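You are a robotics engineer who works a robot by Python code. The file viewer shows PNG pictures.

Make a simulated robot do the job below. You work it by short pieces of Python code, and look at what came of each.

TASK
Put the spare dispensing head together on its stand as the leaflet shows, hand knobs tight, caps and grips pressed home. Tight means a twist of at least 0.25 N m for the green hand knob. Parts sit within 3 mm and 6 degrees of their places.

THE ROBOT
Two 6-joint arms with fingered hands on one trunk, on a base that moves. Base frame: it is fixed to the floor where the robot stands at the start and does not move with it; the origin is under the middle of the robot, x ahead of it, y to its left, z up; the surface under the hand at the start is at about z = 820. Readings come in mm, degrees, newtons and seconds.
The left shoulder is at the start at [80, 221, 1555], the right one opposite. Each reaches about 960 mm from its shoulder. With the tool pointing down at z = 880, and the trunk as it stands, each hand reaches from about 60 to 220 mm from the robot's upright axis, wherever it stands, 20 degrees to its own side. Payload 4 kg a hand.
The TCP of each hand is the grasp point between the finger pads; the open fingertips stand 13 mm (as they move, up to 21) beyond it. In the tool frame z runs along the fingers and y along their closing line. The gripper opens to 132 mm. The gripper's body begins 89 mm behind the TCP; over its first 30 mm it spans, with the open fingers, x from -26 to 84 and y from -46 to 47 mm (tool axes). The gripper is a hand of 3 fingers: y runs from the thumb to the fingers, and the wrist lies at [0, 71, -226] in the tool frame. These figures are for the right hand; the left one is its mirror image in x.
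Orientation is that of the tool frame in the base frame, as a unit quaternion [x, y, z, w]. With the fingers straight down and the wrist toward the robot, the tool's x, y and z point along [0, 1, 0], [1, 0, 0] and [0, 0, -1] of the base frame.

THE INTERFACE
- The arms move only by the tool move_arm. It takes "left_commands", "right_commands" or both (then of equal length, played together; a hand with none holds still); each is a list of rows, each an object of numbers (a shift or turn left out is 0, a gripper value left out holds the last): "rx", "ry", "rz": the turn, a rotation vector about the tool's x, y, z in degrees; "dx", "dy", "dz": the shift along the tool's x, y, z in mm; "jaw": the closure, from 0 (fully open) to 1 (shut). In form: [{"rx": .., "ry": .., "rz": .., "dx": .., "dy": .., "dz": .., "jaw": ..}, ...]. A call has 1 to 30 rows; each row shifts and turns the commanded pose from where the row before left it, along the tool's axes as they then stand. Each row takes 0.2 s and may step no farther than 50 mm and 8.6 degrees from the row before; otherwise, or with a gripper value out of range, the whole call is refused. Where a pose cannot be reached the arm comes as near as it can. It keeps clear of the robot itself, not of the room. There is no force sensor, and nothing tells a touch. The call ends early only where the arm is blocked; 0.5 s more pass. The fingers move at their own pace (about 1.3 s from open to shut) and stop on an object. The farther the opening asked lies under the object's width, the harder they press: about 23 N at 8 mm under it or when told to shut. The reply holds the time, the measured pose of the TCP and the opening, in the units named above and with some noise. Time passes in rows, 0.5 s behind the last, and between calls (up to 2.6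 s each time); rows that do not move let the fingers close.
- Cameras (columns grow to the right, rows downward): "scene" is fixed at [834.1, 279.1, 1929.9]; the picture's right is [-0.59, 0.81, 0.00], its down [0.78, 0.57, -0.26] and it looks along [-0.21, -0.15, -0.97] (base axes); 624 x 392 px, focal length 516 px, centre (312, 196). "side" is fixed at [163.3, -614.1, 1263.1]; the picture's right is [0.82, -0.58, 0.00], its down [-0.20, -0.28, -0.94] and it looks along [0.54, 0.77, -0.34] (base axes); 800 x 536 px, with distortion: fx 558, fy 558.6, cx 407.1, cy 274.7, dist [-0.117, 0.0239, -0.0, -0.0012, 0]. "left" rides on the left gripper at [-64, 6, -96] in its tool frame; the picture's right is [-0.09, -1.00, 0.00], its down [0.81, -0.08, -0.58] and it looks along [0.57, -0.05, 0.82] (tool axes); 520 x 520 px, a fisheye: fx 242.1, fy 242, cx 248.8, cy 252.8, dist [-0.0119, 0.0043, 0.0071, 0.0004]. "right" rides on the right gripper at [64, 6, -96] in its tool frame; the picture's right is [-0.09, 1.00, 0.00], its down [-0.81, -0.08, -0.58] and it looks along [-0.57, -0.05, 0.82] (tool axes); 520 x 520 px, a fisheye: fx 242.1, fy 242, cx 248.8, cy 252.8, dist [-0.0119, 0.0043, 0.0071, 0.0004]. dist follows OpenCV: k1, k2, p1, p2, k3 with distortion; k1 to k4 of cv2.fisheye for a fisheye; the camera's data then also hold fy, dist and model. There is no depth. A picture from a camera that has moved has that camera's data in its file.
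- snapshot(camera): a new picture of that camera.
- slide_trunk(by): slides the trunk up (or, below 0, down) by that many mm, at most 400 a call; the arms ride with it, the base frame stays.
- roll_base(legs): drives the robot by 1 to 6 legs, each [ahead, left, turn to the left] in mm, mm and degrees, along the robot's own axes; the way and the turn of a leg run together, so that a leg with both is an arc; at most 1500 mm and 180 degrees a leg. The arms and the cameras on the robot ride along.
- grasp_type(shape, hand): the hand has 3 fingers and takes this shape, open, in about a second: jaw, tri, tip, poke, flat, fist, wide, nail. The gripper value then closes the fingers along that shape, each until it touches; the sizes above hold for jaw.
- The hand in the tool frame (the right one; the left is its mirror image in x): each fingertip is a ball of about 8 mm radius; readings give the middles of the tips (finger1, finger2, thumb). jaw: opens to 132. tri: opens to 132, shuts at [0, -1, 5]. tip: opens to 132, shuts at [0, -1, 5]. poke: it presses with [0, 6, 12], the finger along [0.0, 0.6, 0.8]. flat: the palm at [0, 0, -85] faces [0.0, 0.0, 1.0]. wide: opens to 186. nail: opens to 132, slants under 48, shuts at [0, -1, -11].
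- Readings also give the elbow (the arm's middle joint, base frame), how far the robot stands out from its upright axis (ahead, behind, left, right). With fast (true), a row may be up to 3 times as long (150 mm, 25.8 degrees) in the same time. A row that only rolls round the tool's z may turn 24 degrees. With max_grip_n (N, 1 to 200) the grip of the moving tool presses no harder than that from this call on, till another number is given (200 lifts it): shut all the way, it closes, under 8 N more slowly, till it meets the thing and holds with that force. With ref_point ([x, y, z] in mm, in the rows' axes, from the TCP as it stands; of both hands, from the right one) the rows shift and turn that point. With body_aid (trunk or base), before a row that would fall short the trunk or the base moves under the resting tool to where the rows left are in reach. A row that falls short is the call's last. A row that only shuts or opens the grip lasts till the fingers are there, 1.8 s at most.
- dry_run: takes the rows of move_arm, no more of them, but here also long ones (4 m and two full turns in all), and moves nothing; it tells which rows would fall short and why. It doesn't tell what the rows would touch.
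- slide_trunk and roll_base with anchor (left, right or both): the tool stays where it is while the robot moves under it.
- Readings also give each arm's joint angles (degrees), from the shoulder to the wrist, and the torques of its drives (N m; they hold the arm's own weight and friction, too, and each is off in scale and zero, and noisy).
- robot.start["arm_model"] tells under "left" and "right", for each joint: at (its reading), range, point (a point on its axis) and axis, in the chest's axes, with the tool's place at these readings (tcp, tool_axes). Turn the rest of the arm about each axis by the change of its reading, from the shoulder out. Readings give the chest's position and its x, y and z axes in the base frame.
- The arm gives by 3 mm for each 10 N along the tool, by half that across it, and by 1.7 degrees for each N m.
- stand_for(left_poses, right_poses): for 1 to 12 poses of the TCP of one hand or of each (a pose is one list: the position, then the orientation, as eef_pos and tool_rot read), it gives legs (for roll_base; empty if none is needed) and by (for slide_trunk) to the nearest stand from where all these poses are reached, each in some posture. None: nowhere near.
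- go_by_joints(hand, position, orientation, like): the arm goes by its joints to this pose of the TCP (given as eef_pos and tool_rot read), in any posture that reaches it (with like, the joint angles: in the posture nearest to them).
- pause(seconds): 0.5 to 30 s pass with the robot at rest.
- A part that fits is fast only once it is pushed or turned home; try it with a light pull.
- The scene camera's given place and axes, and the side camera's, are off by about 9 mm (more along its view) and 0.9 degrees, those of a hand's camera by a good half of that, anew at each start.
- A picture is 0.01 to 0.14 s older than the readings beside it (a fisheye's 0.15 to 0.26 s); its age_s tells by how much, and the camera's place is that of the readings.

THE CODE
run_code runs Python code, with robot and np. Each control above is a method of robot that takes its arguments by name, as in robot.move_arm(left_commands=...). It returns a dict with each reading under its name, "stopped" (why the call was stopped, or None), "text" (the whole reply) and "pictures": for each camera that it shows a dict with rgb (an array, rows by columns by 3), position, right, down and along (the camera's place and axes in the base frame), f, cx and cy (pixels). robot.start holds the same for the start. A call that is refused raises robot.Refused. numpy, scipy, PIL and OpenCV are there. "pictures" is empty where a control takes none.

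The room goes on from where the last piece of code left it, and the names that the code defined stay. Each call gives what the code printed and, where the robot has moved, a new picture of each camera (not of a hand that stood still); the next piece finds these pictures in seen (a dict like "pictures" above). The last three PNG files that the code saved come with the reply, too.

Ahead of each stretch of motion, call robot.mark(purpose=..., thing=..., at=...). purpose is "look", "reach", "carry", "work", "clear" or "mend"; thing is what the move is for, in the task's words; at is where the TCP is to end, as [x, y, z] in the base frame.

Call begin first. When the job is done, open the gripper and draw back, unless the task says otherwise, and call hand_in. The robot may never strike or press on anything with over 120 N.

Request:
begin()

```text
The code runs in /workdir/runs/start0.
time: 0.0
left_eef_pos: [728.5, 221.4, 1022.5]
left_tool_rot: [0.686, 0.685, 0.174, 0.175]
left_width: 132.2
left_shape: jaw
left_fingertips: [[-12.1, 74.4, 4.9], [12.6, 73.7, 4.8], [-0.2, -74.5, 3.8]]
left_joint angles: [0.0, 36.6, 0.0, 56.7, 0.0, -104.5, 0.0]
left_joint torques: [-1.58, 20.74, 0.84, 7.5, -0.14, 0.29, -0.1]
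left_elbow: [333.8, 221.1, 1275.5]
right_eef_pos: [640.6, -233.1, 985.2]
right_tool_rot: [0.706, 0.708, -0.001, 0.0]
right_width: 131.7
right_shape: jaw
right_fingertips: [[12.3, 74.3, 5.2], [-12.3, 74.5, 4.7], [-0.2, -75.0, 4.5]]
right_joint angles: [1.1, 48.1, 0.0, 28.1, -0.8, -116.1, -1.2]
right_joint torques: [1.1, 20.95, -0.04, 7.92, 0.07, -0.5, 0.21]
right_elbow: [383.4, -225.7, 1332.4]
trunk travel left (down, up): [-807.0, 33.0]
robot x, y, heading: [-1.8, -1.7, -0.1]
stands out: [807.0, 290.0, 292.0, 294.0]
chest position: [7.1, -0.5, 1554.2]
chest axes: [[1.0, 0.0, -0.0038], [0.0, 1.0, 0.0], [0.0038, 0.0, 1.0]]
at 0 s; pictures: scene, right, left, side
```

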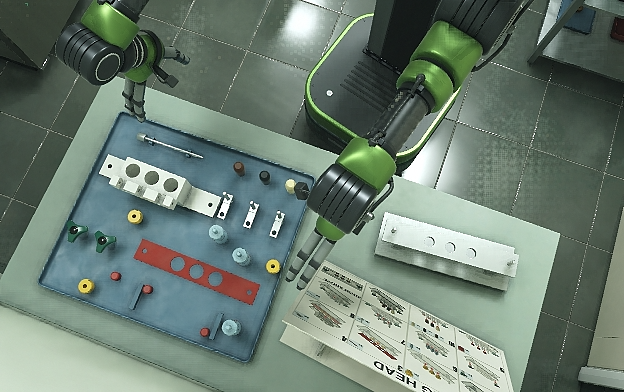

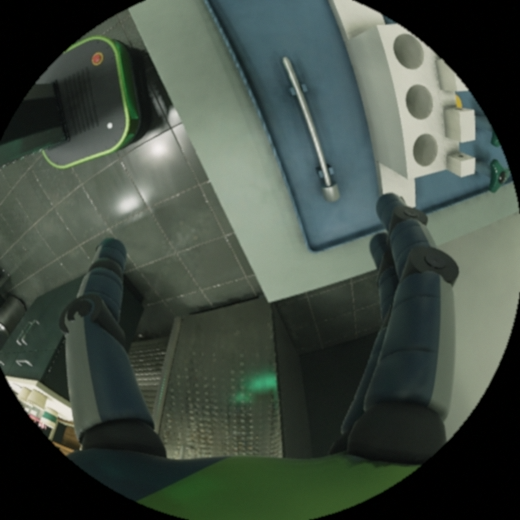

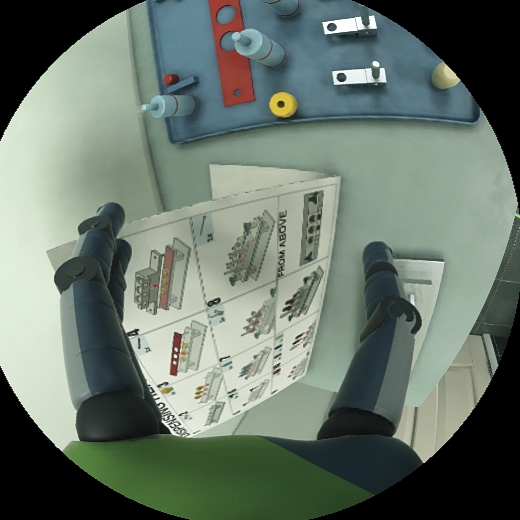

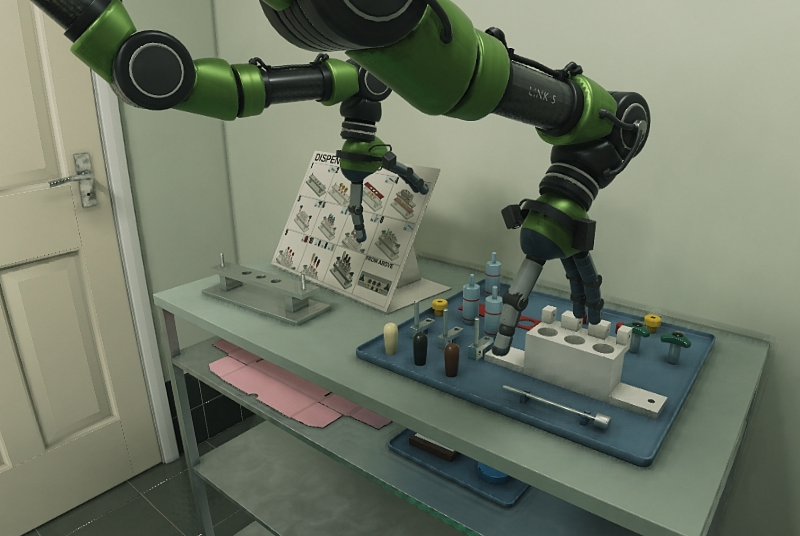

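```python
import numpy as np, cv2, os
from PIL import Image
print(os.getcwd())
S=robot.start
print(S.keys())
for k,v in S['pictures'].items():
    print(k,{a:(b if a!='rgb' else b.shape) for a,b in v.items()})
print(S['arm_model'])
def save(img,name): Image.fromarray(img).save(name)
def crop(p,x0,y0,x1,y1,s,name,rot=0):
    im=p['rgb'] if isinstance(p,dict) else p
    c=cv2.resize(im[y0:y1,x0:x1],None,fx=s,fy=s,interpolation=cv2.INTER_CUBIC)
    if rot: c=np.ascontiguousarray(np.rot90(c,rot))
    save(c,name); return c
P=S['pictures']
crop(P['scene'],270,250,530,392,5,'a.png',2)
crop(P['side'],260,140,460,320,6,'b.png')
crop(P['left'],40,150,360,450,4,'c.png',3)
```

```text
/workdir/runs/start0
dict_keys(['stopped', 'text', 'time', 'left_eef_pos', 'left_tool_rot', 'left_width', 'left_shape', 'left_fingertips', 'left_joint angles', 'left_joint torques', 'left_elbow', 'right_eef_pos', 'right_tool_rot', 'right_width', 'right_shape', 'right_fingertips', 'right_joint angles', 'right_joint torques', 'right_elbow', 'trunk travel left (down, up)', 'robot x, y, heading', 'stands out', 'chest position', 'chest axes', 'pictures', 'arm_model'])
scene {'position': array([ 834.1,  279.1, 1929.9]), 'right': array([-0.5869,  0.8097,  0.    ]), 'down': array([ 0.7827,  0.5674, -0.2558]), 'along': array([-0.2071, -0.1501, -0.9667]), 'f': 515.5, 'cx': 312.0, 'cy': 196.0, 'age_s': 0.064, 'rgb': (392, 624, 3)}
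right {'position': array([ 646.8, -168.9, 1081.8]), 'right': array([ 0.9957, -0.0931, -0.0017]), 'down': array([-0.0752, -0.8147,  0.5751]), 'along': array([-0.0549, -0.5724, -0.8181]), 'f': 242.1, 'cx': 248.8, 'cy': 252.8, 'fy': 242.0, 'dist': array([-0.0119,  0.0043,  0.0071,  0.0004]), 'model': 'fisheye', 'age_s': 0.186, 'rgb': (520, 520, 3)}
left {'position': array([ 687.3,  155.2, 1111.4]), 'right': array([-0.8744, -0.0935, -0.4763]), 'down': array([-0.3422,  0.8145,  0.4685]), 'along': array([ 0.3441,  0.5727, -0.7441]), 'f': 242.1, 'cx': 248.8, 'cy': 252.8, 'fy': 242.0, 'dist': array([-0.0119,  0.0043,  0.0071,  0.0004]), 'model': 'fisheye', 'age_s': 0.225, 'rgb': (520, 520, 3)}
side {'position': array([ 163.3, -614.1, 1263.1]), 'right': array([ 0.8154, -0.5789,  0.    ]), 'down': array([-0.1963, -0.2765, -0.9408]), 'along': array([ 0.5446,  0.7671, -0.3391]), 'f': 558.0, 'cx': 407.1, 'cy': 274.7, 'fy': 558.6, 'dist': array([-0.117 ,  0.0239, -0.    , -0.0012,  0.    ]), 'model': 'radial', 'age_s': 0.064, 'rgb': (536, 800, 3)}
{'left': {'at': [0.0, 36.65, 0.0, 56.7, 0.0, -104.55, -0.01], 'range': [[-107.0, 107.0], [-66.0, 124.0], [0.0, 0.0], [2.0, 147.0], [-164.0, 164.0], [-115.0, 115.0], [-172.0, 172.0]], 'point': [[73.7, 220.9, 104.0], [74.1, 220.9, 0.4], [141.6, 220.9, -89.6], [329.4, 220.9, -276.8], [441.0, 220.9, -307.9], [673.1, 220.9, -293.4], [659.8, 220.9, -362.2]], 'axis': [[-0.0038, 0.0, 1.0], [0.0, -1.0, 0.0], [0.0, 0.0, 0.0], [0.0, -1.0, 0.0], [-0.9981, 0.0, -0.0622], [0.0, -1.0, 0.0], [0.1905, 0.0, 0.9817]], 'slides': [False, False, False, False, False, False, False], 'tcp': [720.7, 220.9, -525.0], 'tool_axes': [[0.0001, 1.0, 0.0], [0.8745, -0.0001, 0.4851], [0.4851, 0.0, -0.8745]]}, 'right': {'at': [1.07, 48.06, 0.0, 28.14, -0.76, -116.06, -1.16], 'range':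 [[-107.0, 107.0], [-66.0, 124.0], [0.0, 0.0], [2.0, 147.0], [-164.0, 164.0], [-115.0, 115.0], [-172.0, 172.0]], 'point': [[73.7, -220.8, 104.0], [74.1, -220.8, 0.4], [158.0, -222.4, -74.4], [379.2, -226.5, -220.8], [476.6, -228.3, -283.4], [702.6, -232.6, -338.1], [658.0, -232.6, -392.0]], 'axis': [[0.0038, 0.0, -1.0], [-0.0187, -0.9998, 0.0], [0.0, 0.0, 0.0], [-0.0187, -0.9998, 0.0], [0.9718, -0.0182, -0.2349], [-0.0156, -0.9998, 0.0129], [-0.6381, 0.0, -0.77]], 'slides': [False, False, False, False, False, False, False], 'tcp': [633.3, -232.6, -564.1], 'tool_axes': [[0.0, 1.0, 0.0], [1.0, 0.0, 0.0061], [0.0061, 0.0, -1.0]]}}
at 0 s; pictures: a.png, b.png, c.png
```

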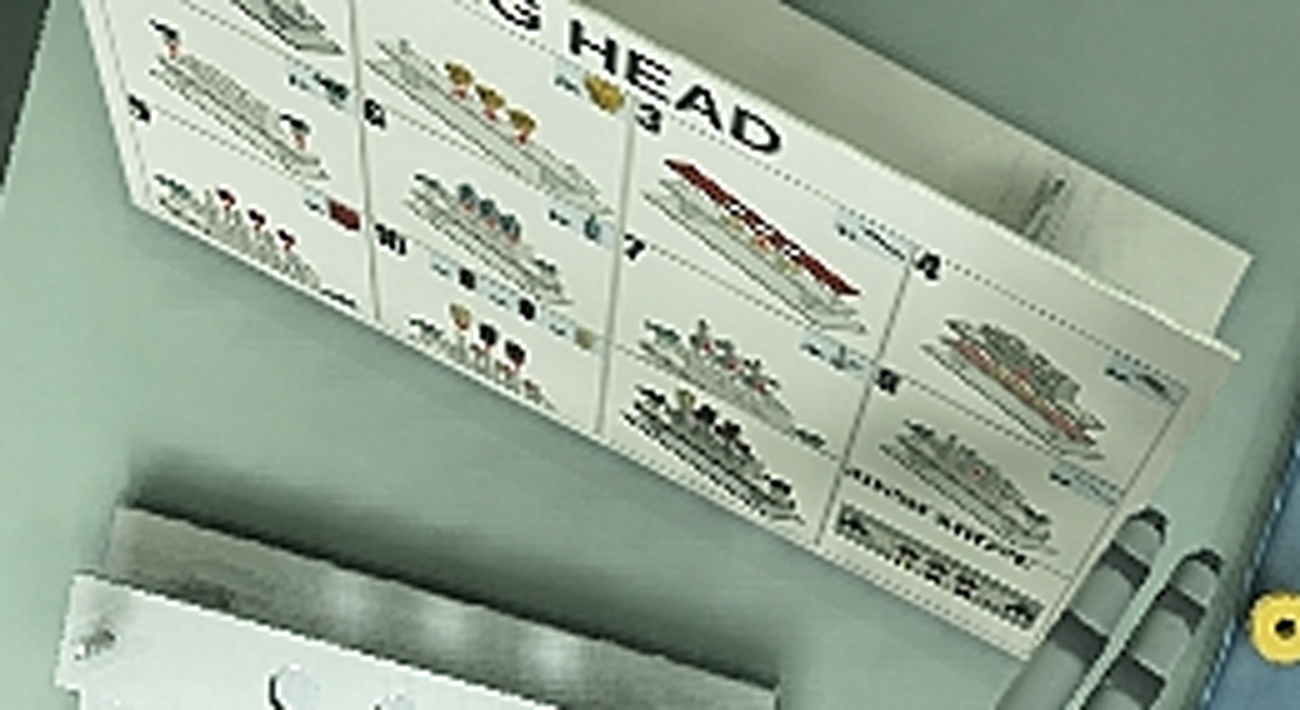

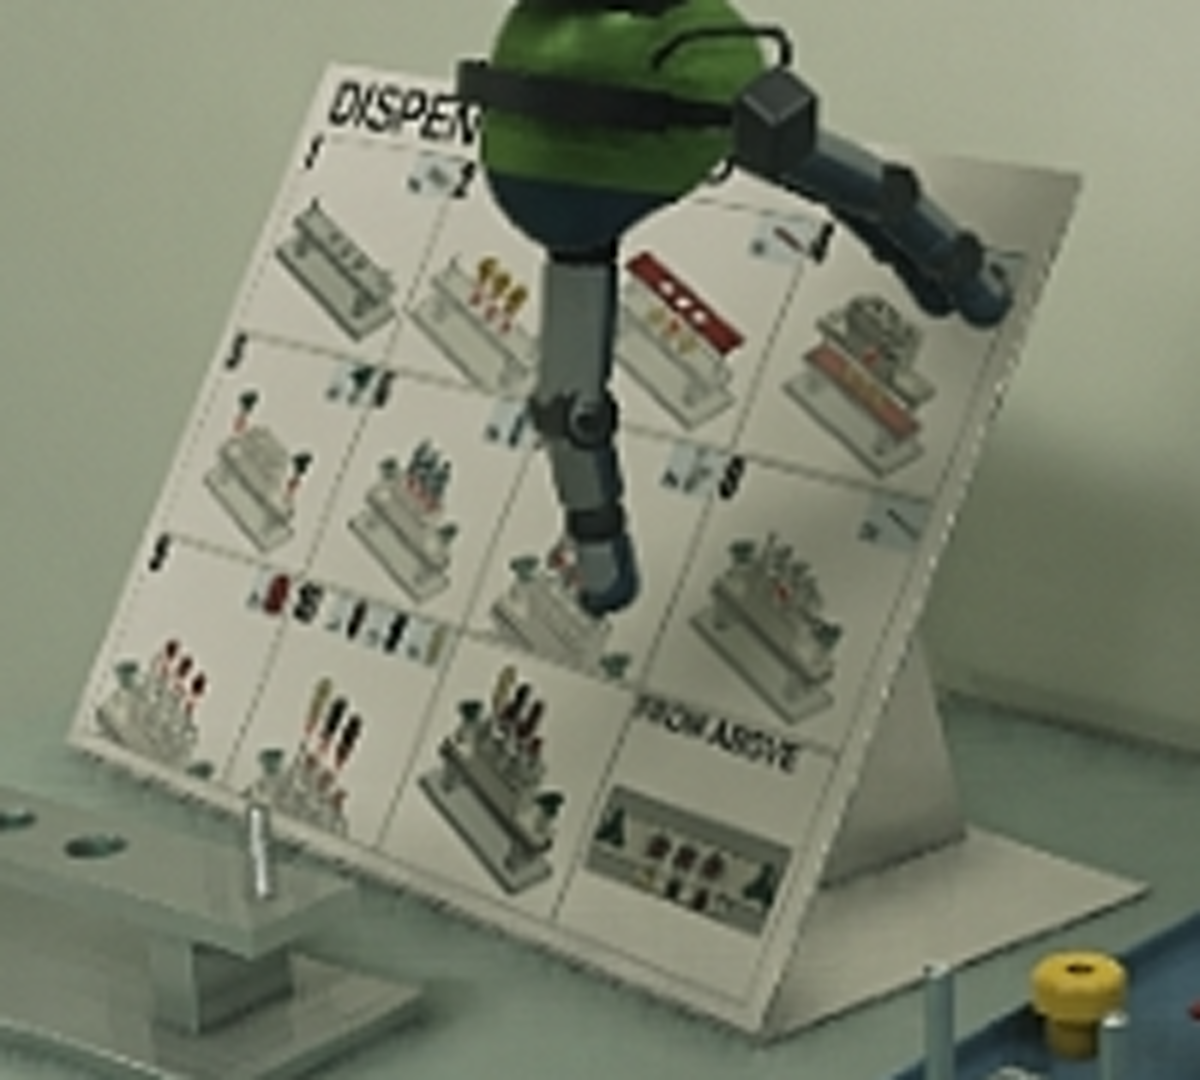

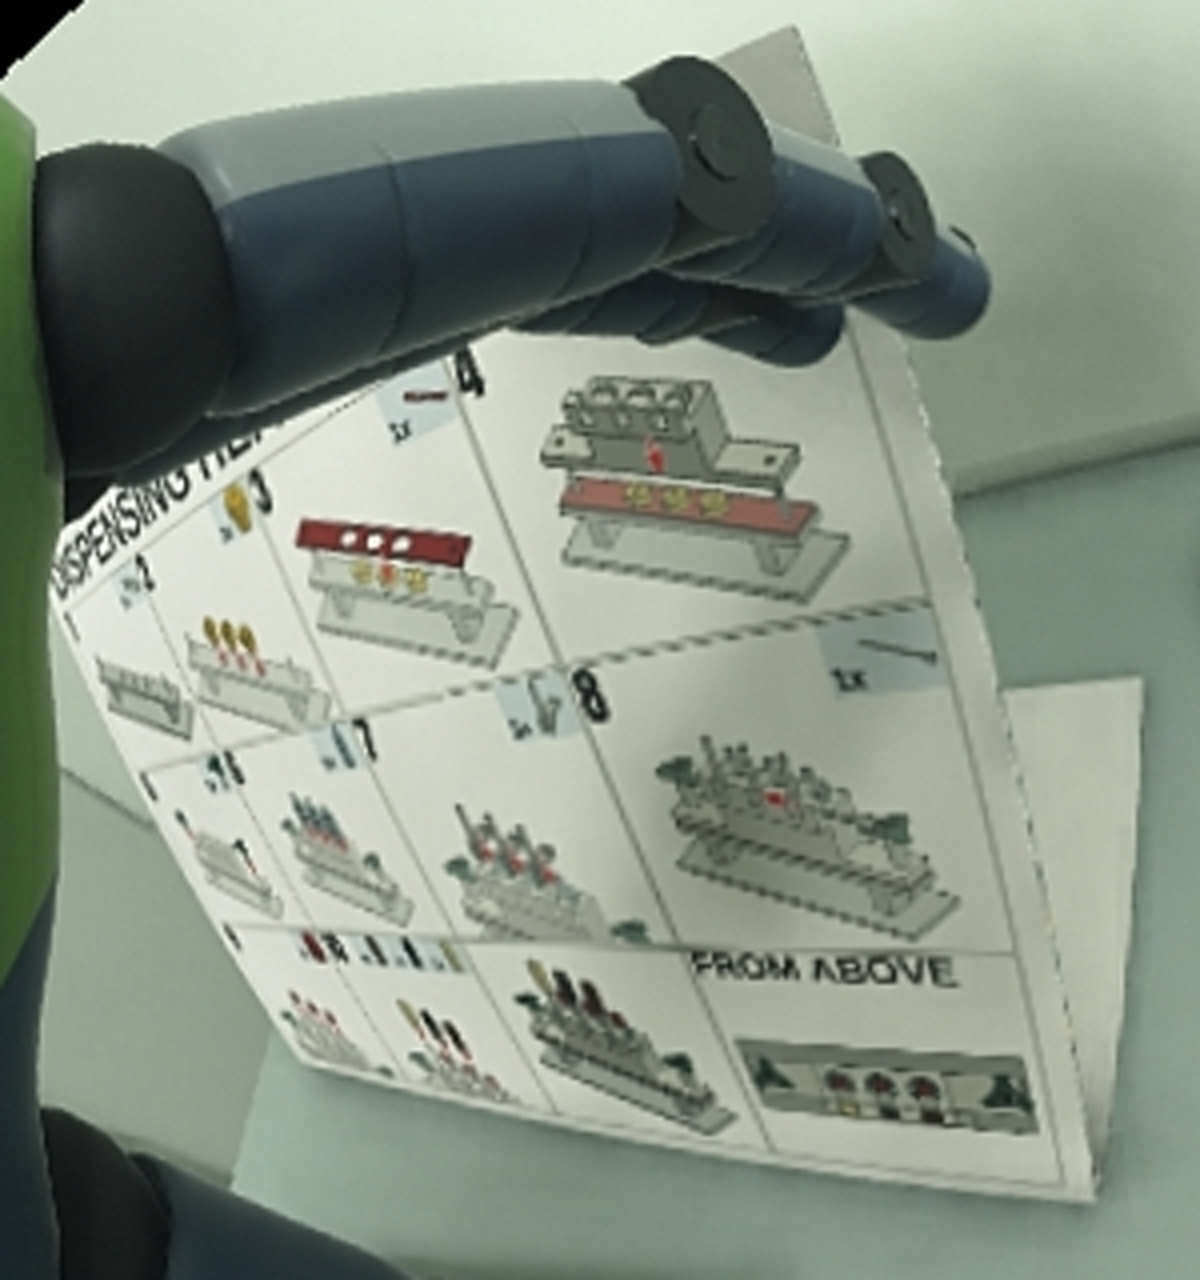

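```python
crop(P['scene'],30,100,330,370,5,'a.png')
crop(P['side'],350,240,730,470,4,'b.png')
crop(P['side'],190,235,350,335,8,'c.png')
```

```text
at 0 s; pictures: a.png, b.png, c.png
```

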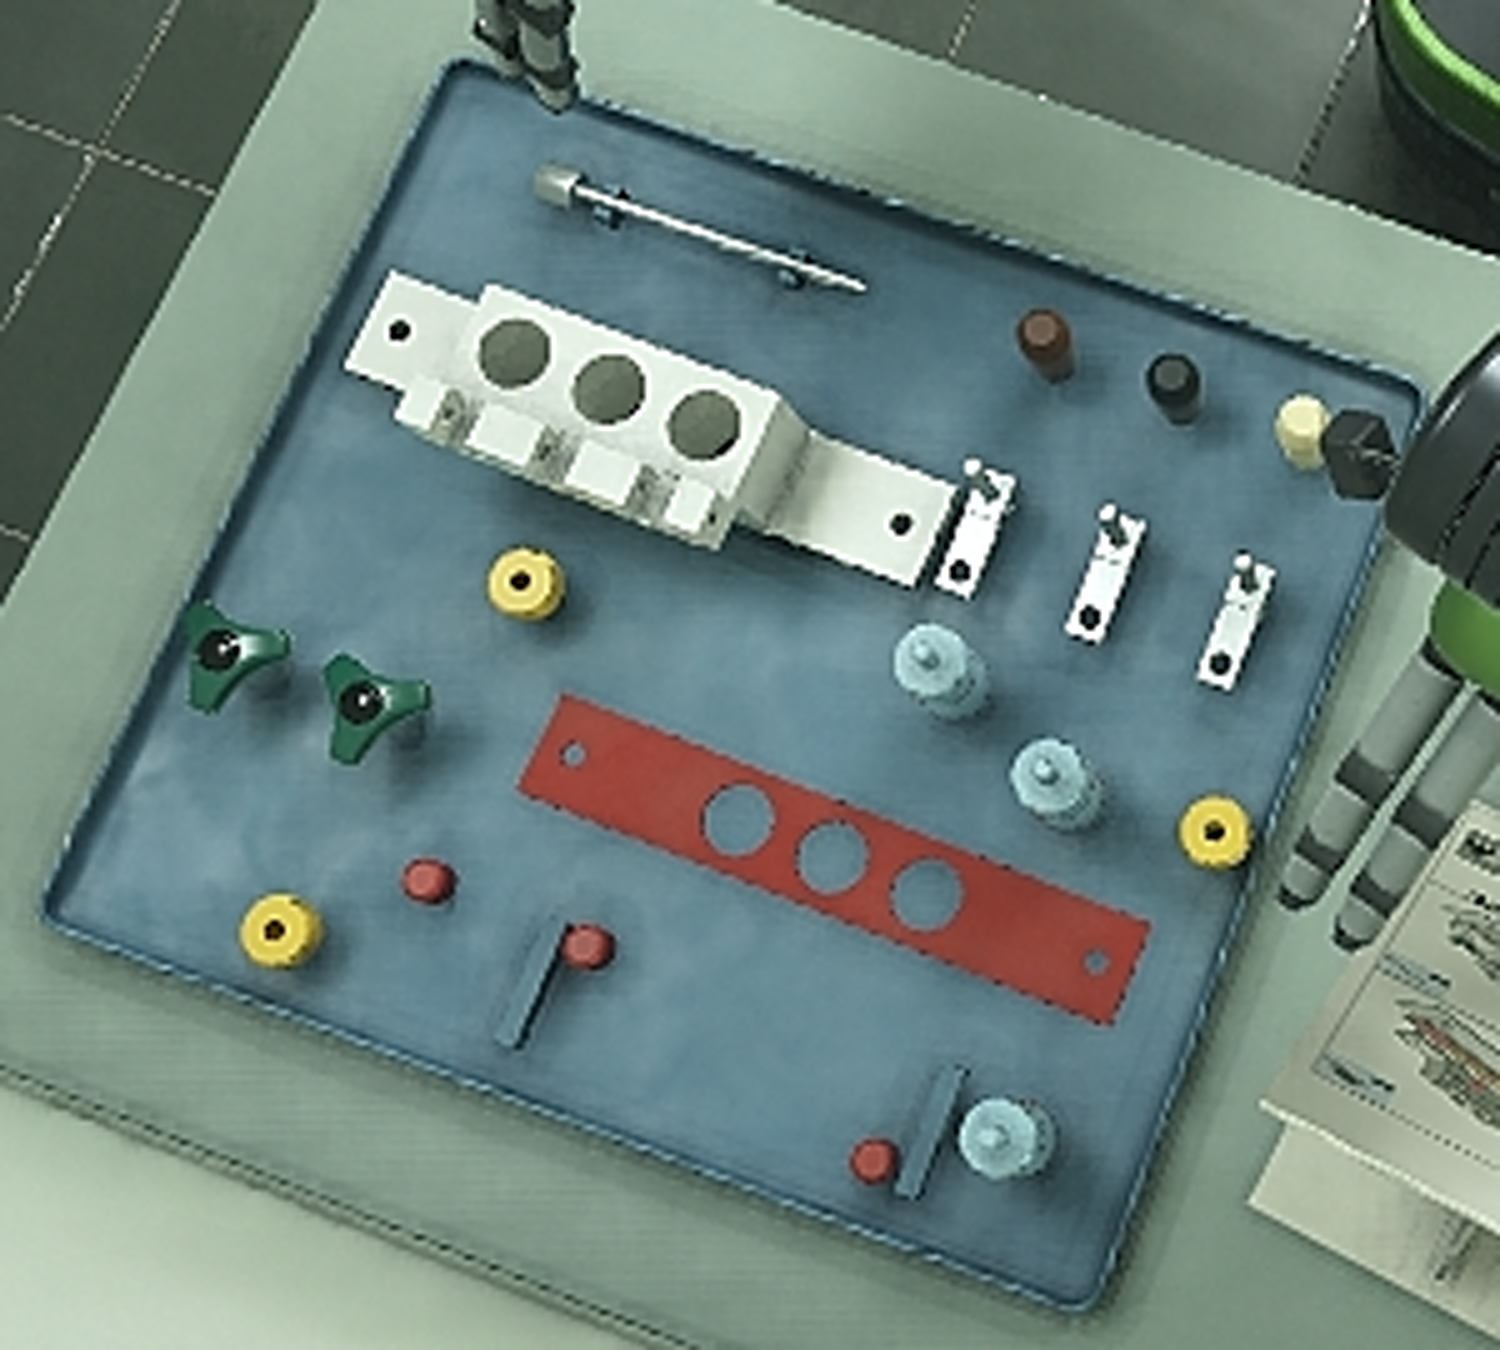

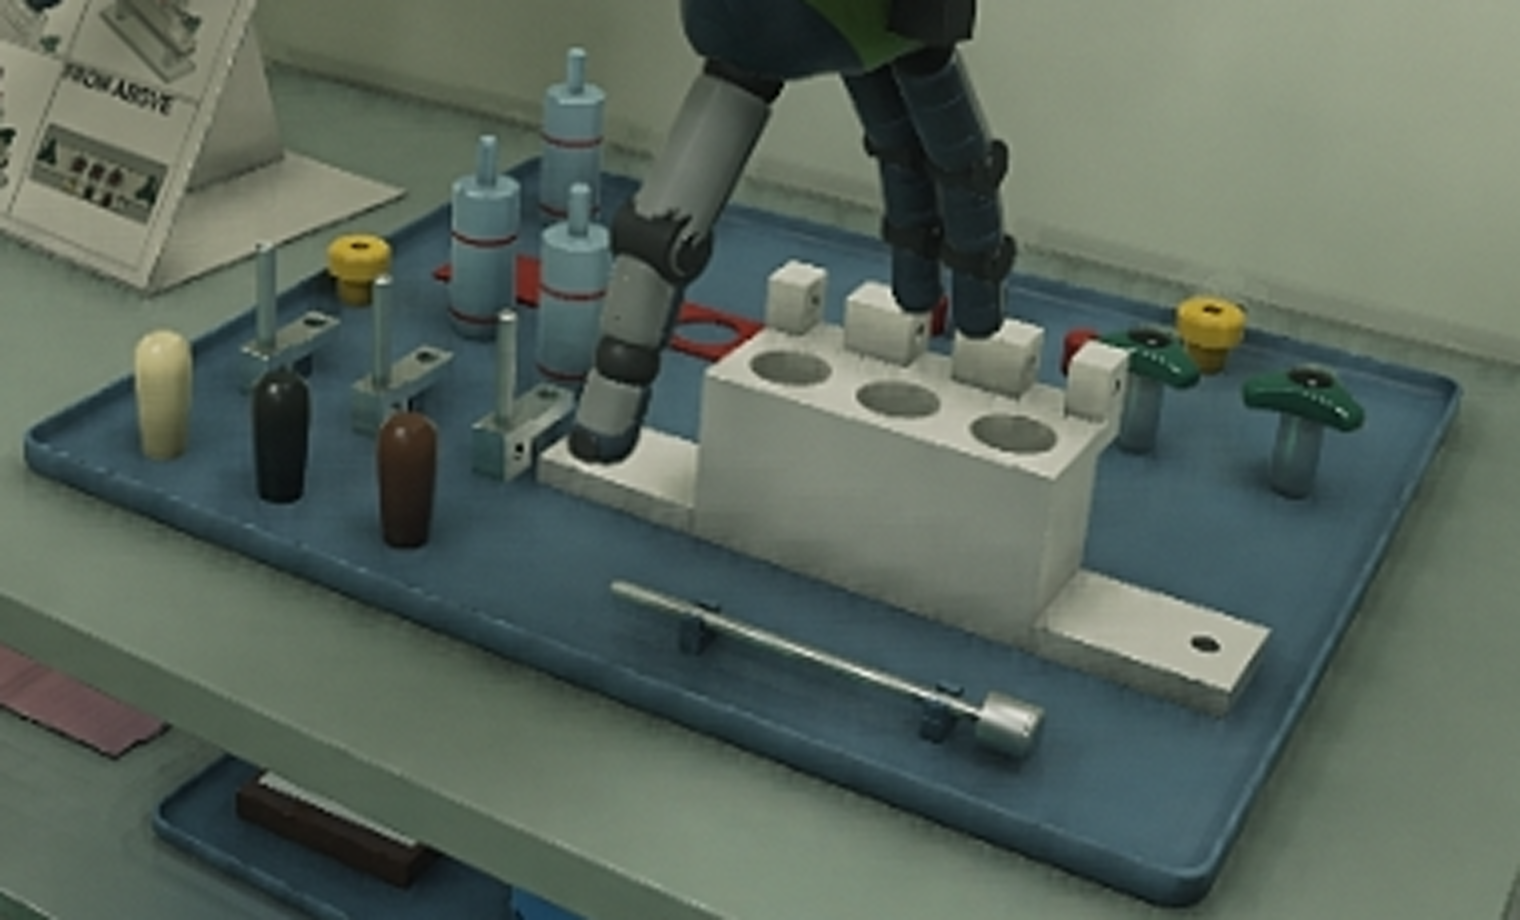

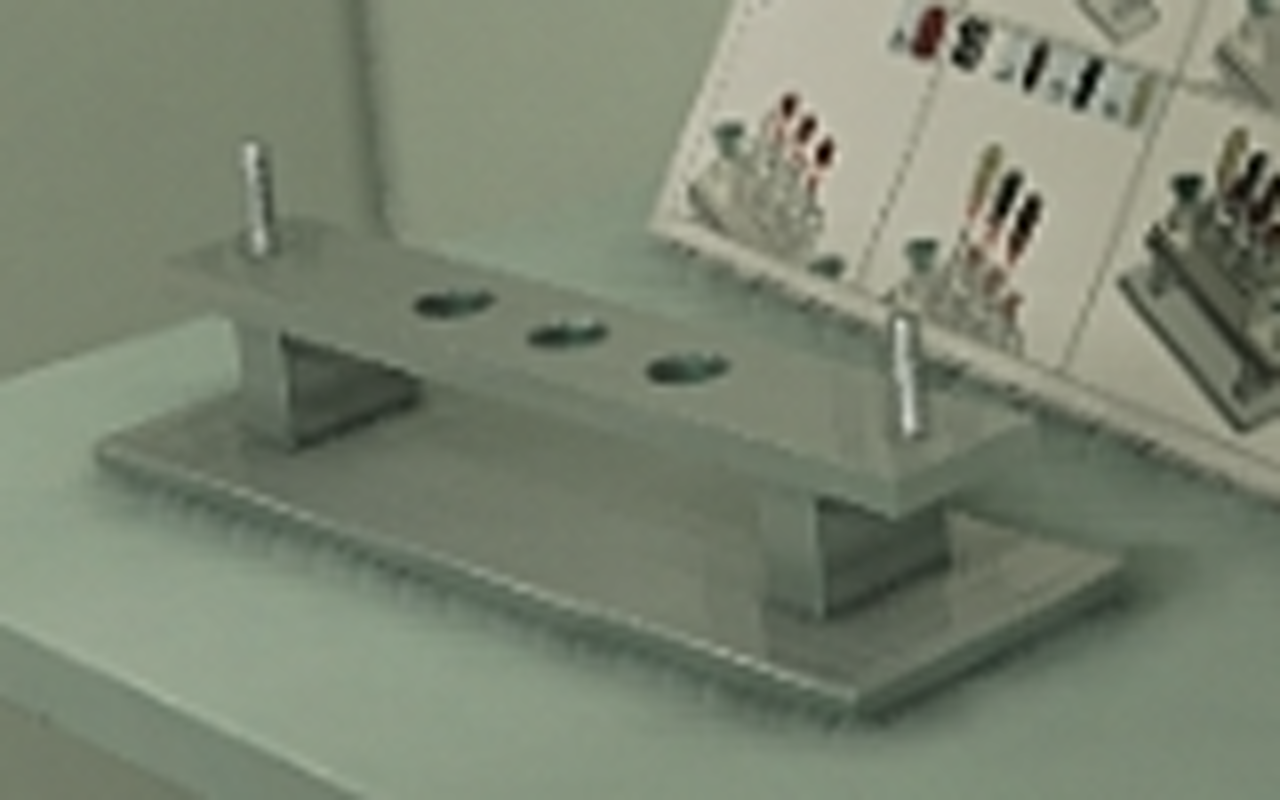

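```python
import time
t0=time.time()
r=robot.snapshot(camera='scene'); print(time.time()-t0, r.keys()); print(r['text'])
print([m for m in dir(robot) if not m.startswith('_')])
def avgshot(cam,n=6):
    rs=[robot.snapshot(camera=cam) for i in range(n)]
    ps=[r['pictures'][cam] for r in rs]
    p=dict(ps[-1]); 
    p['rgb']=np.clip(np.mean([q['rgb'].astype(float) for q in ps],0)+.5,0,255).astype(np.uint8)
    for k in ['position','right','down','along']: p[k]=np.mean([q[k] for q in ps],0)
    p['all']=ps; p['rs']=rs
    return p
t0=time.time()
A0={c:avgshot(c,6) for c in ['scene','side','left','right']}
print(time.time()-t0)
for c in A0:
    a=np.array([q['rgb'].astype(float) for q in A0[c]['all']]); print(c,a.std(0).mean(), [q['position'].tolist() for q in A0[c]['all']])
crop(A0['scene'],360,195,540,305,8,'a.png')
crop(A0['left'],140,0,500,160,4,'b.png')
crop(A0['right'],240,0,520,260,4,'c.png')
```

```text
0.7750096321105957 dict_keys(['stopped', 'text', 'taken', 'pictures'])
taken
['Refused', 'start']
10.860282897949219
scene 0.7218803230123657 [[834.1, 279.1, 1929.9], [834.1, 279.1, 1929.9], [834.1, 279.1, 1929.9], [834.1, 279.1, 1929.9], [834.1, 279.1, 1929.9], [834.1, 279.1, 1929.9]]
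side 0.6634682052646484 [[163.3, -614.1, 1263.1], [163.3, -614.1, 1263.1], [163.3, -614.1, 1263.1], [163.3, -614.1, 1263.1], [163.3, -614.1, 1263.1], [163.3, -614.1, 1263.1]]
left 3.5397626512046707 [[687.3, 155.2, 1111.4], [687.3, 155.2, 1111.4], [687.3, 155.2, 1111.4], [687.3, 155.2, 1111.4], [687.3, 155.2, 1111.4], [687.3, 155.2, 1111.4]]
right 2.7702772340325628 [[646.8, -168.9, 1081.8], [646.8, -168.9, 1081.8], [646.8, -168.9, 1081.8], [646.8, -168.9, 1081.8], [646.8, -168.9, 1081.8], [646.8, -168.9, 1081.8]]
at 0 s; pictures: a.png, b.png, c.png
```

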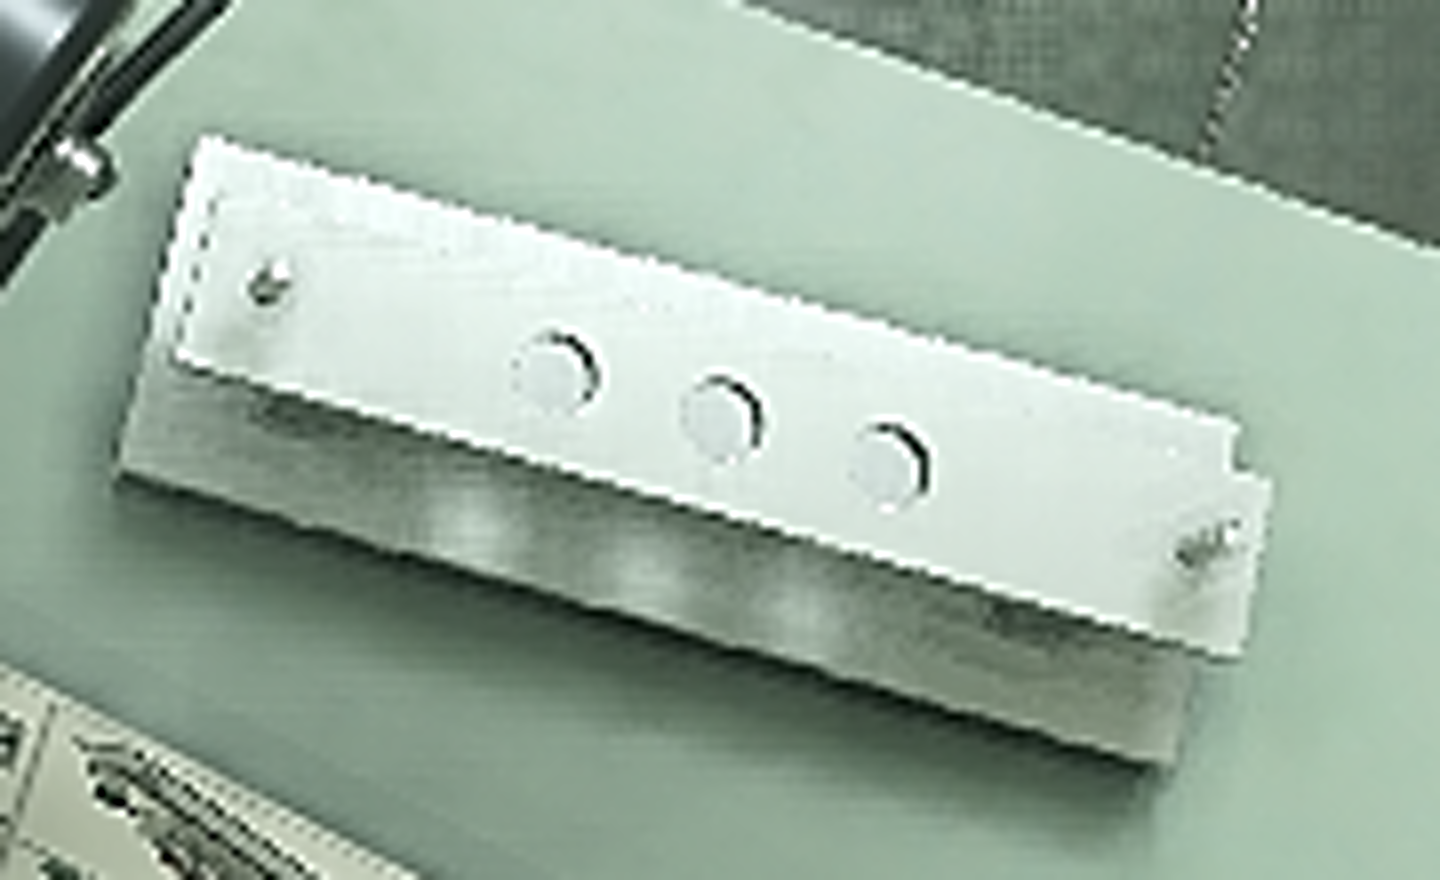

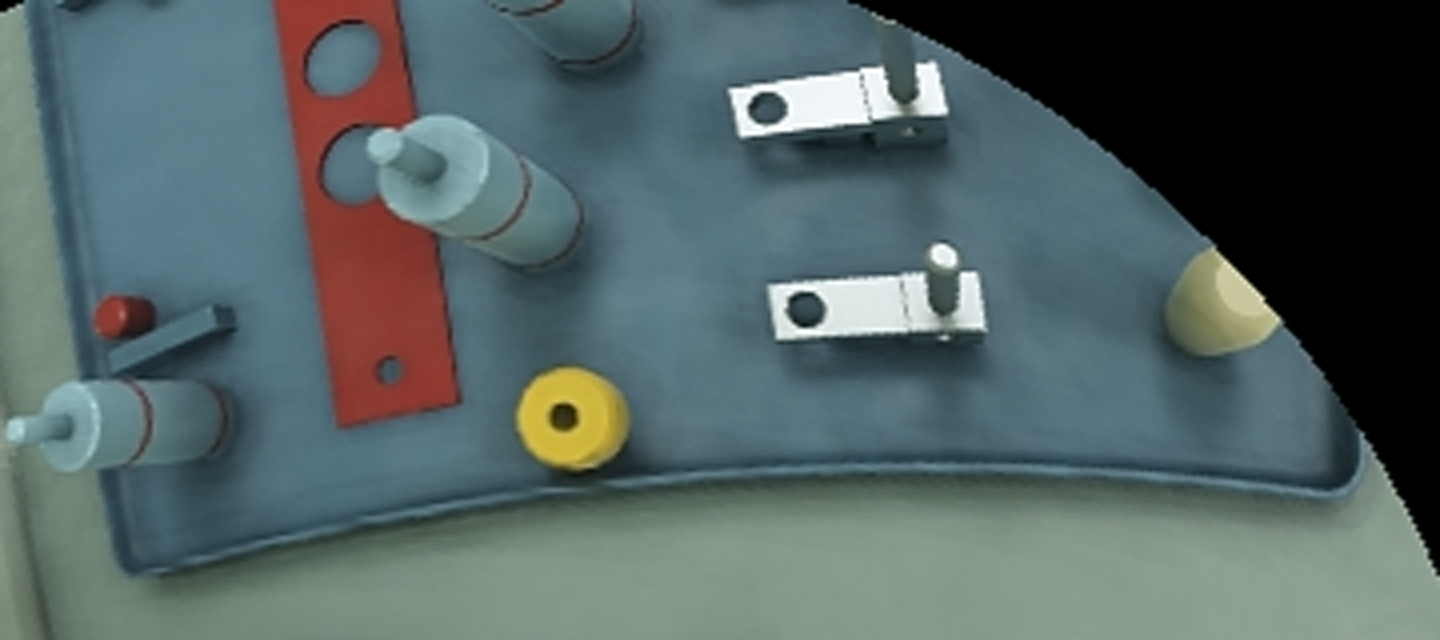

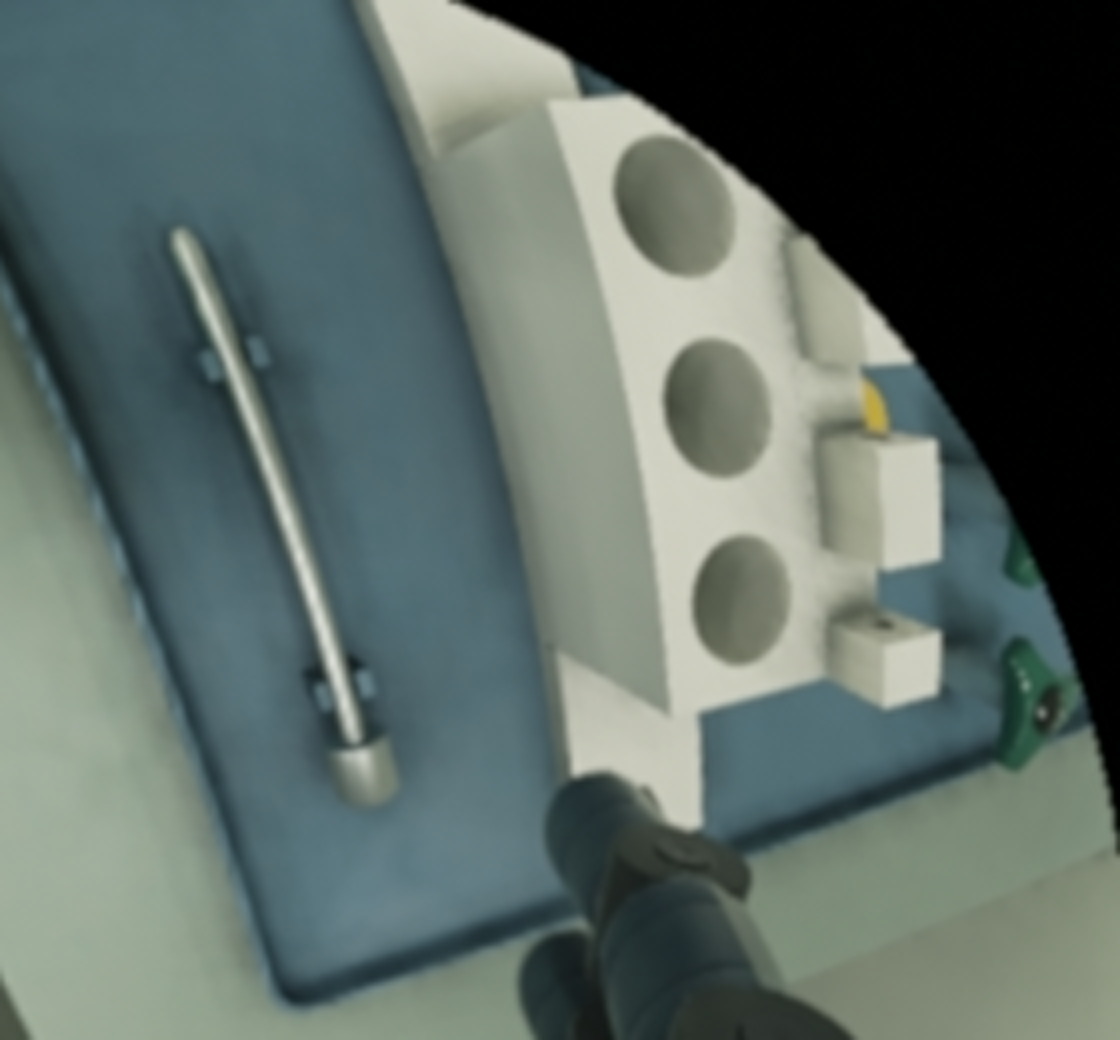

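```python
from scipy.spatial.transform import Rotation as Rot
from scipy.optimize import least_squares
np.set_printoptions(precision=2,suppress=True,linewidth=160)
def camR(p):
    R=np.array([p['right'],p['down'],p['along']]).T
    u,s,vt=np.linalg.svd(R); return u@vt
def proj_c(p,Xc):
    Xc=np.asarray(Xc,float); m=p.get('model'); f=p['f']; fy=p.get('fy',f)
    if m=='fisheye':
        r=np.hypot(Xc[...,0],Xc[...,1]); th=np.arctan2(r,Xc[...,2]); k=p['dist']
        td=th*(1+k[0]*th**2+k[1]*th**4+k[2]*th**6+k[3]*th**8); s=td/np.maximum(r,1e-12)
        x=Xc[...,0]*s; y=Xc[...,1]*s
    else:
        x=Xc[...,0]/Xc[...,2]; y=Xc[...,1]/Xc[...,2]
        if m=='radial':
            k1,k2,p1,p2,k3=p['dist']; r2=x*x+y*y; d=1+k1*r2+k2*r2**2+k3*r2**3
            x,y=x*d+2*p1*x*y+p2*(r2+2*x*x), y*d+p1*(r2+2*y*y)+2*p2*x*y
    return np.stack([f*x+p['cx'],fy*y+p['cy']],-1)
def ray_c(p,uv):
    uv=np.asarray(uv,float); m=p.get('model'); f=p['f']; fy=p.get('fy',f)
    x=(uv[...,0]-p['cx'])/f; y=(uv[...,1]-p['cy'])/fy
    if m=='fisheye':
        td=np.hypot(x,y); th=td.copy(); k=p['dist']
        for i in range(20): th=td/(1+k[0]*th**2+k[1]*th**4+k[2]*th**6+k[3]*th**8)
        s=np.sin(th)/np.maximum(td,1e-12); return np.stack([x*s,y*s,np.cos(th)],-1)
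    if m=='radial':
        k1,k2,p1,p2,k3=p['dist']; x0,y0=x.copy(),y.copy()
        for i in range(30):
            r2=x*x+y*y; d=1+k1*r2+k2*r2**2+k3*r2**3
            x,y=(x0-(2*p1*x*y+p2*(r2+2*x*x)))/d,(y0-(p1*(r2+2*y*y)+2*p2*x*y))/d
    v=np.stack([x,y,np.ones_like(x)],-1); return v/np.linalg.norm(v,axis=-1,keepdims=True)
CORR={c:np.zeros(6) for c in ['scene','side','left','right']}
for c in A0: A0[c]['cam']=c
def campose(p,corr=None):
    d=(corr or CORR)[p['cam']]; R=camR(p); t=np.array(p['position'],float)
    t=t+R@d[:3]; R=R@Rot.from_rotvec(np.radians(d[3:])).as_matrix()
    if 'adj' in p:
        t=t+p['adj'][:3]; R=Rot.from_rotvec(np.radians(p['adj'][3:])).as_matrix()@R
    return t,R
def proj(p,X,corr=None):
    t,R=campose(p,corr); return proj_c(p,(np.asarray(X,float)-t)@R)
def ray(p,uv):
    t,R=campose(p); return t,ray_c(p,uv)@R.T
def onz(p,uv,z):
    t,d=ray(p,uv); return t+d*((z-t[2])/d[...,2])[...,None]
def tri(lst):
    A=np.zeros((3,3)); b=np.zeros(3)
    for p,uv in lst:
        t,d=ray(p,uv); M=np.eye(3)-np.outer(d,d); A+=M; b+=M@t
    return np.linalg.solve(A,b)
VIEW={c+'0':A0[c] for c in A0}
OBS=[]
def addobs(v,x0,y0,s,d,sig=0.5):
    for k,(X,Y) in d.items(): OBS.append((v,k,np.array([x0+X/s,y0+Y/s]),sig))
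addobs('scene0',30,100,5,dict(nA=(1215,831),nB=(520,581),nC=(275,931),bR=(515,352),bM=(610,388),bL=(705,425),fhR=(400,330),fhL=(900,523),
 lhR=(960,570),lhM=(1089,616),lhL=(1220,664),lpR=(973,467),lpM=(1107,513),lpL=(1243,561),ghR=(573,755),ghL=(1097,962),gbR=(738,820),gbM=(833,858),gbL=(927,895),
 gcRn=(563,693),gcRf=(518,789),gcLn=(1150,924),gcLf=(1112,1025),btRn=(487,285),btLn=(778,390),fcRn=(393,269),fcRf=(345,367),fcLn=(953,486),fcLf=(913,587),pintip=(865,288),
 p1=(925,651),p2=(1045,768),p3=(995,1137),k1=(220,650),k2=(362,703)))
addobs('side0',350,240,4,dict(nA=(360,244),nC=(1213,305),bL=(790,368),bM=(897,398),bR=(1013,433),fhR=(1205,644),lhL=(314,321),lhM=(427,356),lhR=(549,394),lpL=(264,245),lpM=(383,280),lpR=(508,314),
 btLn=(706,372),btRn=(1054,478),fcRn=(1230,692),fcRf=(1271,630),fcLn=(540,457),p3=(577,51),p2=(488,139),p1=(580,187),k1=(1312,376),k2=(1149,338),gcLn=(433,273),pintip=(612,586)))
addobs('left0',140,0,4,dict(nA=(564,415),lhL=(805,309),lhM=(767,107),lpL=(942,257),ghL=(389,369),gcLf=(339,427),gcLn=(461,404),gbM=(342,59),p2=(384,147),p3=(15,432)))
addobs('right0',240,0,4,dict(bL=(675,207),bM=(718,408),bR=(742,599),btLn=(549,100),btRn=(669,716),pintip=(178,228),k1=(1052,712)))
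addobs('scene0',360,195,8,dict(shR=(557,373),shM=(722,419),shL=(889,466),sbRf=(117,473),sbLf=(1168,768),sbRn=(203,135),sbLn=(1238,423),stRf=(176,356),stLf=(1240,660),stLn=(1272,482),studR=(280,268),studL=(1230,530)))
addobs('side0',190,235,8,dict(shL=(455,303),shM=(568,334),shR=(688,368),sbRn=(857,697),sbLn=(97,447),sbRf=(1128,560),stRf=(1036,422),stLn=(163,263),studR=(903,317),studL=(254,144)))
def BA(OBS,verbose=True,planes=[]):
    names=[k for k in dict.fromkeys(o[1] for o in OBS) if sum(o[1]==k for o in OBS)>=2]
    ob=[o for o in OBS if o[1] in names]
    X0=np.array([tri([(VIEW[o[0]],o[2]) for o in ob if o[1]==k]) for k in names])
    cams=['scene','side','left','right']
    sg=np.array([[6,6,9,.6,.6,.6],[6,6,9,.6,.6,.6],[3,3,4,.35,.35,.35],[3,3,4,.35,.35,.35]])
    byv={}
    for o in ob: byv.setdefault(o[0],[]).append(o)
    byv={v:(np.array([names.index(o[1]) for o in l]),np.array([o[2] for o in l]),np.array([o[3] for o in l])) for v,l in byv.items()}
    def f(x):
        corr={c:x[6*i:6*i+6] for i,c in enumerate(cams)}; X=x[24:].reshape(-1,3)
        r=[(x[:24].reshape(4,6)/sg).ravel()]
        for v,(idx,uv,s) in byv.items(): r.append(((proj(VIEW[v],X[idx],corr)-uv)/s[:,None]).ravel())
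        for pl in planes:
            z=X[[names.index(k) for k in pl if k in names],2]; r.append((z-z.mean())/0.1)
        return np.concatenate(r)
    s=least_squares(f,np.r_[np.concatenate([CORR[c] for c in cams]),X0.ravel()],loss='soft_l1',f_scale=2)
    for i,c in enumerate(cams): CORR[c]=s.x[6*i:6*i+6]
    X=dict(zip(names,s.x[24:].reshape(-1,3)))
    if verbose:
        print(CORR)
        for k in names: print(k,X[k],[(o[0],round(float(np.linalg.norm(proj(VIEW[o[0]],X[k])-o[2])),1)) for o in ob if o[1]==k])
    return X
PL=[['nA','nC'],['bL','bM','bR','btLn','btRn'],['fhR','fcRn','fcRf','fcLn'],['lhL','lhM','lhR'],['lpL','lpM','lpR'],['p1','p2','p3'],['k1','k2'],['ghL','gcLf','gcLn','gbM'],['shL','shM','shR','stRf','stLn'],['sbRn','sbLn','sbRf'],['studR','studL']]
X=BA(OBS,planes=PL)
```

```text
{'scene': array([ 1.32,  6.2 , -3.08, -0.61,  0.16,  0.05]), 'side': array([ 4.43,  0.44,  8.08, -0.02, -0.03,  0.46]), 'left': array([ 1.68,  1.78, -3.59, -0.03,  0.05,  0.03]), 'right': array([ 0.53,  0.44,  2.87, -0.09, -0.29,  0.09])}
nA [785.66 148.96 855.31] [('scene0', 0.3), ('side0', 0.2), ('left0', 0.1)]
nC [1045.78 -139.21  855.33] [('scene0', 0.2), ('side0', 0.3)]
bR [ 800.13 -203.56  895.81] [('scene0', 0.1), ('side0', 0.1), ('right0', 0.1)]
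bM [ 788.56 -161.42  895.81] [('scene0', 0.1), ('side0', 0.4), ('right0', 0.2)]
bL [ 777.2  -119.66  895.8 ] [('scene0', 0.4), ('side0', 0.1), ('right0', 0.2)]
fhR [ 820.07 -278.81  837.67] [('scene0', 0.1), ('side0', 0.2)]
lhR [760.48  -8.2  846.07] [('scene0', 0.1), ('side0', 0.1)]
lhM [743.72  49.68 846.07] [('scene0', 0.2), ('side0', 0.2), ('left0', 0.1)]
lhL [727.1  107.52 846.07] [('scene0', 0.3), ('side0', 0.3), ('left0', 0.1)]
lpR [726.62 -17.62 894.63] [('scene0', 0.1), ('side0', 0.2)]
lpM [709.25  39.21 894.63] [('scene0', 0.1), ('side0', 0.2)]
lpL [692.43  97.61 894.63] [('scene0', 0.3), ('side0', 0.4), ('left0', 0.1)]
ghL [858.05 138.29 828.2 ] [('scene0', 0.2), ('left0', 0.1)]
gbM [888.79  21.13 828.2 ] [('scene0', 0.2), ('left0', 0.1)]
gcLn [831.23 148.18 828.2 ] [('scene0', 0.7), ('side0', 0.1), ('left0', 0.3)]
gcLf [875.34 159.48 828.2 ] [('scene0', 0.3), ('left0', 0.2)]
btRn [ 783.56 -232.62  895.8 ] [('scene0', 0.4), ('side0', 0.2), ('right0', 0.2)]
btLn [ 748.84 -102.7   895.82] [('scene0', 0.6), ('side0', 0.2), ('right0', 0.3)]
fcRn [ 800.42 -300.68  837.67] [('scene0', 0.1), ('side0', 0.1)]
fcRf [ 847.16 -288.1   837.66] [('scene0', 0.3), ('side0', 0.2)]
fcLn [731.31 -35.54 837.66] [('scene0', 0.4), ('side0', 0.3)]
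pintip [ 683.44 -124.43  838.06] [('scene0', 0.2), ('side0', 0.1), ('right0', 0.1)]
p1 [800.32  20.48 920.01] [('scene0', 0.4), ('side0', 0.3)]
p2 [809.18  88.65 920.01] [('scene0', 0.3), ('side0', 0.3), ('left0', 0.2)]
p3 [931.59 158.87 920.02] [('scene0', 0.4), ('side0', 0.3), ('left0', 0.1)]
k1 [ 969.63 -226.88  876.52] [('scene0', 0.3), ('side0', 0.2), ('right0', 0.3)]
k2 [ 950.74 -164.66  876.51] [('scene0', 0.3), ('side0', 0.4)]
shR [556.84 383.94 875.52] [('scene0', 0.1), ('side0', 0.1)]
shM [541.77 425.04 875.52] [('scene0', 0.2), ('side0', 0.3)]
shL [526.88 466.24 875.52] [('scene0', 0.2), ('side0', 0.2)]
sbRf [636.68 307.31 829.84] [('scene0', 0.1), ('side0', 0.2)]
sbRn [546.89 273.76 829.84] [('scene0', 0.4), ('side0', 0.3)]
sbLn [448.78 543.77 829.84] [('scene0', 0.1), ('side0', 0.3)]
stRf [610.97 301.19 875.51] [('scene0', 0.2), ('side0', 0.4)]
stLn [473.54 547.8  875.52] [('scene0', 0.3), ('side0', 0.3)]
studR [582.91 309.83 905.46] [('scene0', 0.2), ('side0', 0.3)]
studL [499.92 538.24 905.47] [('scene0', 0.1), ('side0', 0.3)]
at 0 s; pictures: none, as the robot has not moved
```

```python
def ortho(p,O,ex,ey,w,h,res):
    # plane patch, O = top-left corner, ex to the right, ey downward
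    xs=(np.arange(int(w/res))+.5)*res; ys=(np.arange(int(h/res))+.5)*res
    G=np.asarray(O,float)+xs[None,:,None]*np.asarray(ex,float)+ys[:,None,None]*np.asarray(ey,float)
    uv=proj(p,G)-0.5
    return cv2.remap(p['rgb'],uv[...,0].astype(np.float32),uv[...,1].astype(np.float32),cv2.INTER_CUBIC)
sd=A0['side']; sc=A0['scene']; lf=A0['left']
TR=tri([(sd,(260+1083/6,140+175/6)),(sc,(530-1242/5,392-355/5))])
BR=tri([(sd,(260+763/6,140+1040/6)),(sc,(530-1020/5,392-660/5))])
BL=tri([(sd,(260+68/6,140+742/6)),(sc,(530-135/5,392-205/5))])
print(TR,BR,BL)
ex=BR-BL; W=np.linalg.norm(ex); ex/=W; ey=BR-TR; H=np.linalg.norm(ey); ey/=H; TL=TR-ex*W
print(TL,W,H,ex,ey)
LEAF=(TL,ex,ey,W,H)
save(ortho(lf,TL,ex,ey,W,H,0.25),'a.png')
save(ortho(sd,TL,ex,ey,W,H,0.25),'b.png')
save(ortho(sc,TL,ex,ey,W,H,0.25),'c.png')
```

```text
[ 858.67  241.9  1084.55] [710.93 226.89 821.69] [646.2  633.73 826.21]
[ 793.93  648.73 1089.07] 411.9810599189837 301.9079909623854 [ 0.16 -0.99 -0.01] [-0.49 -0.05 -0.87]
at 0 s; pictures: a.png, b.png, c.png
```

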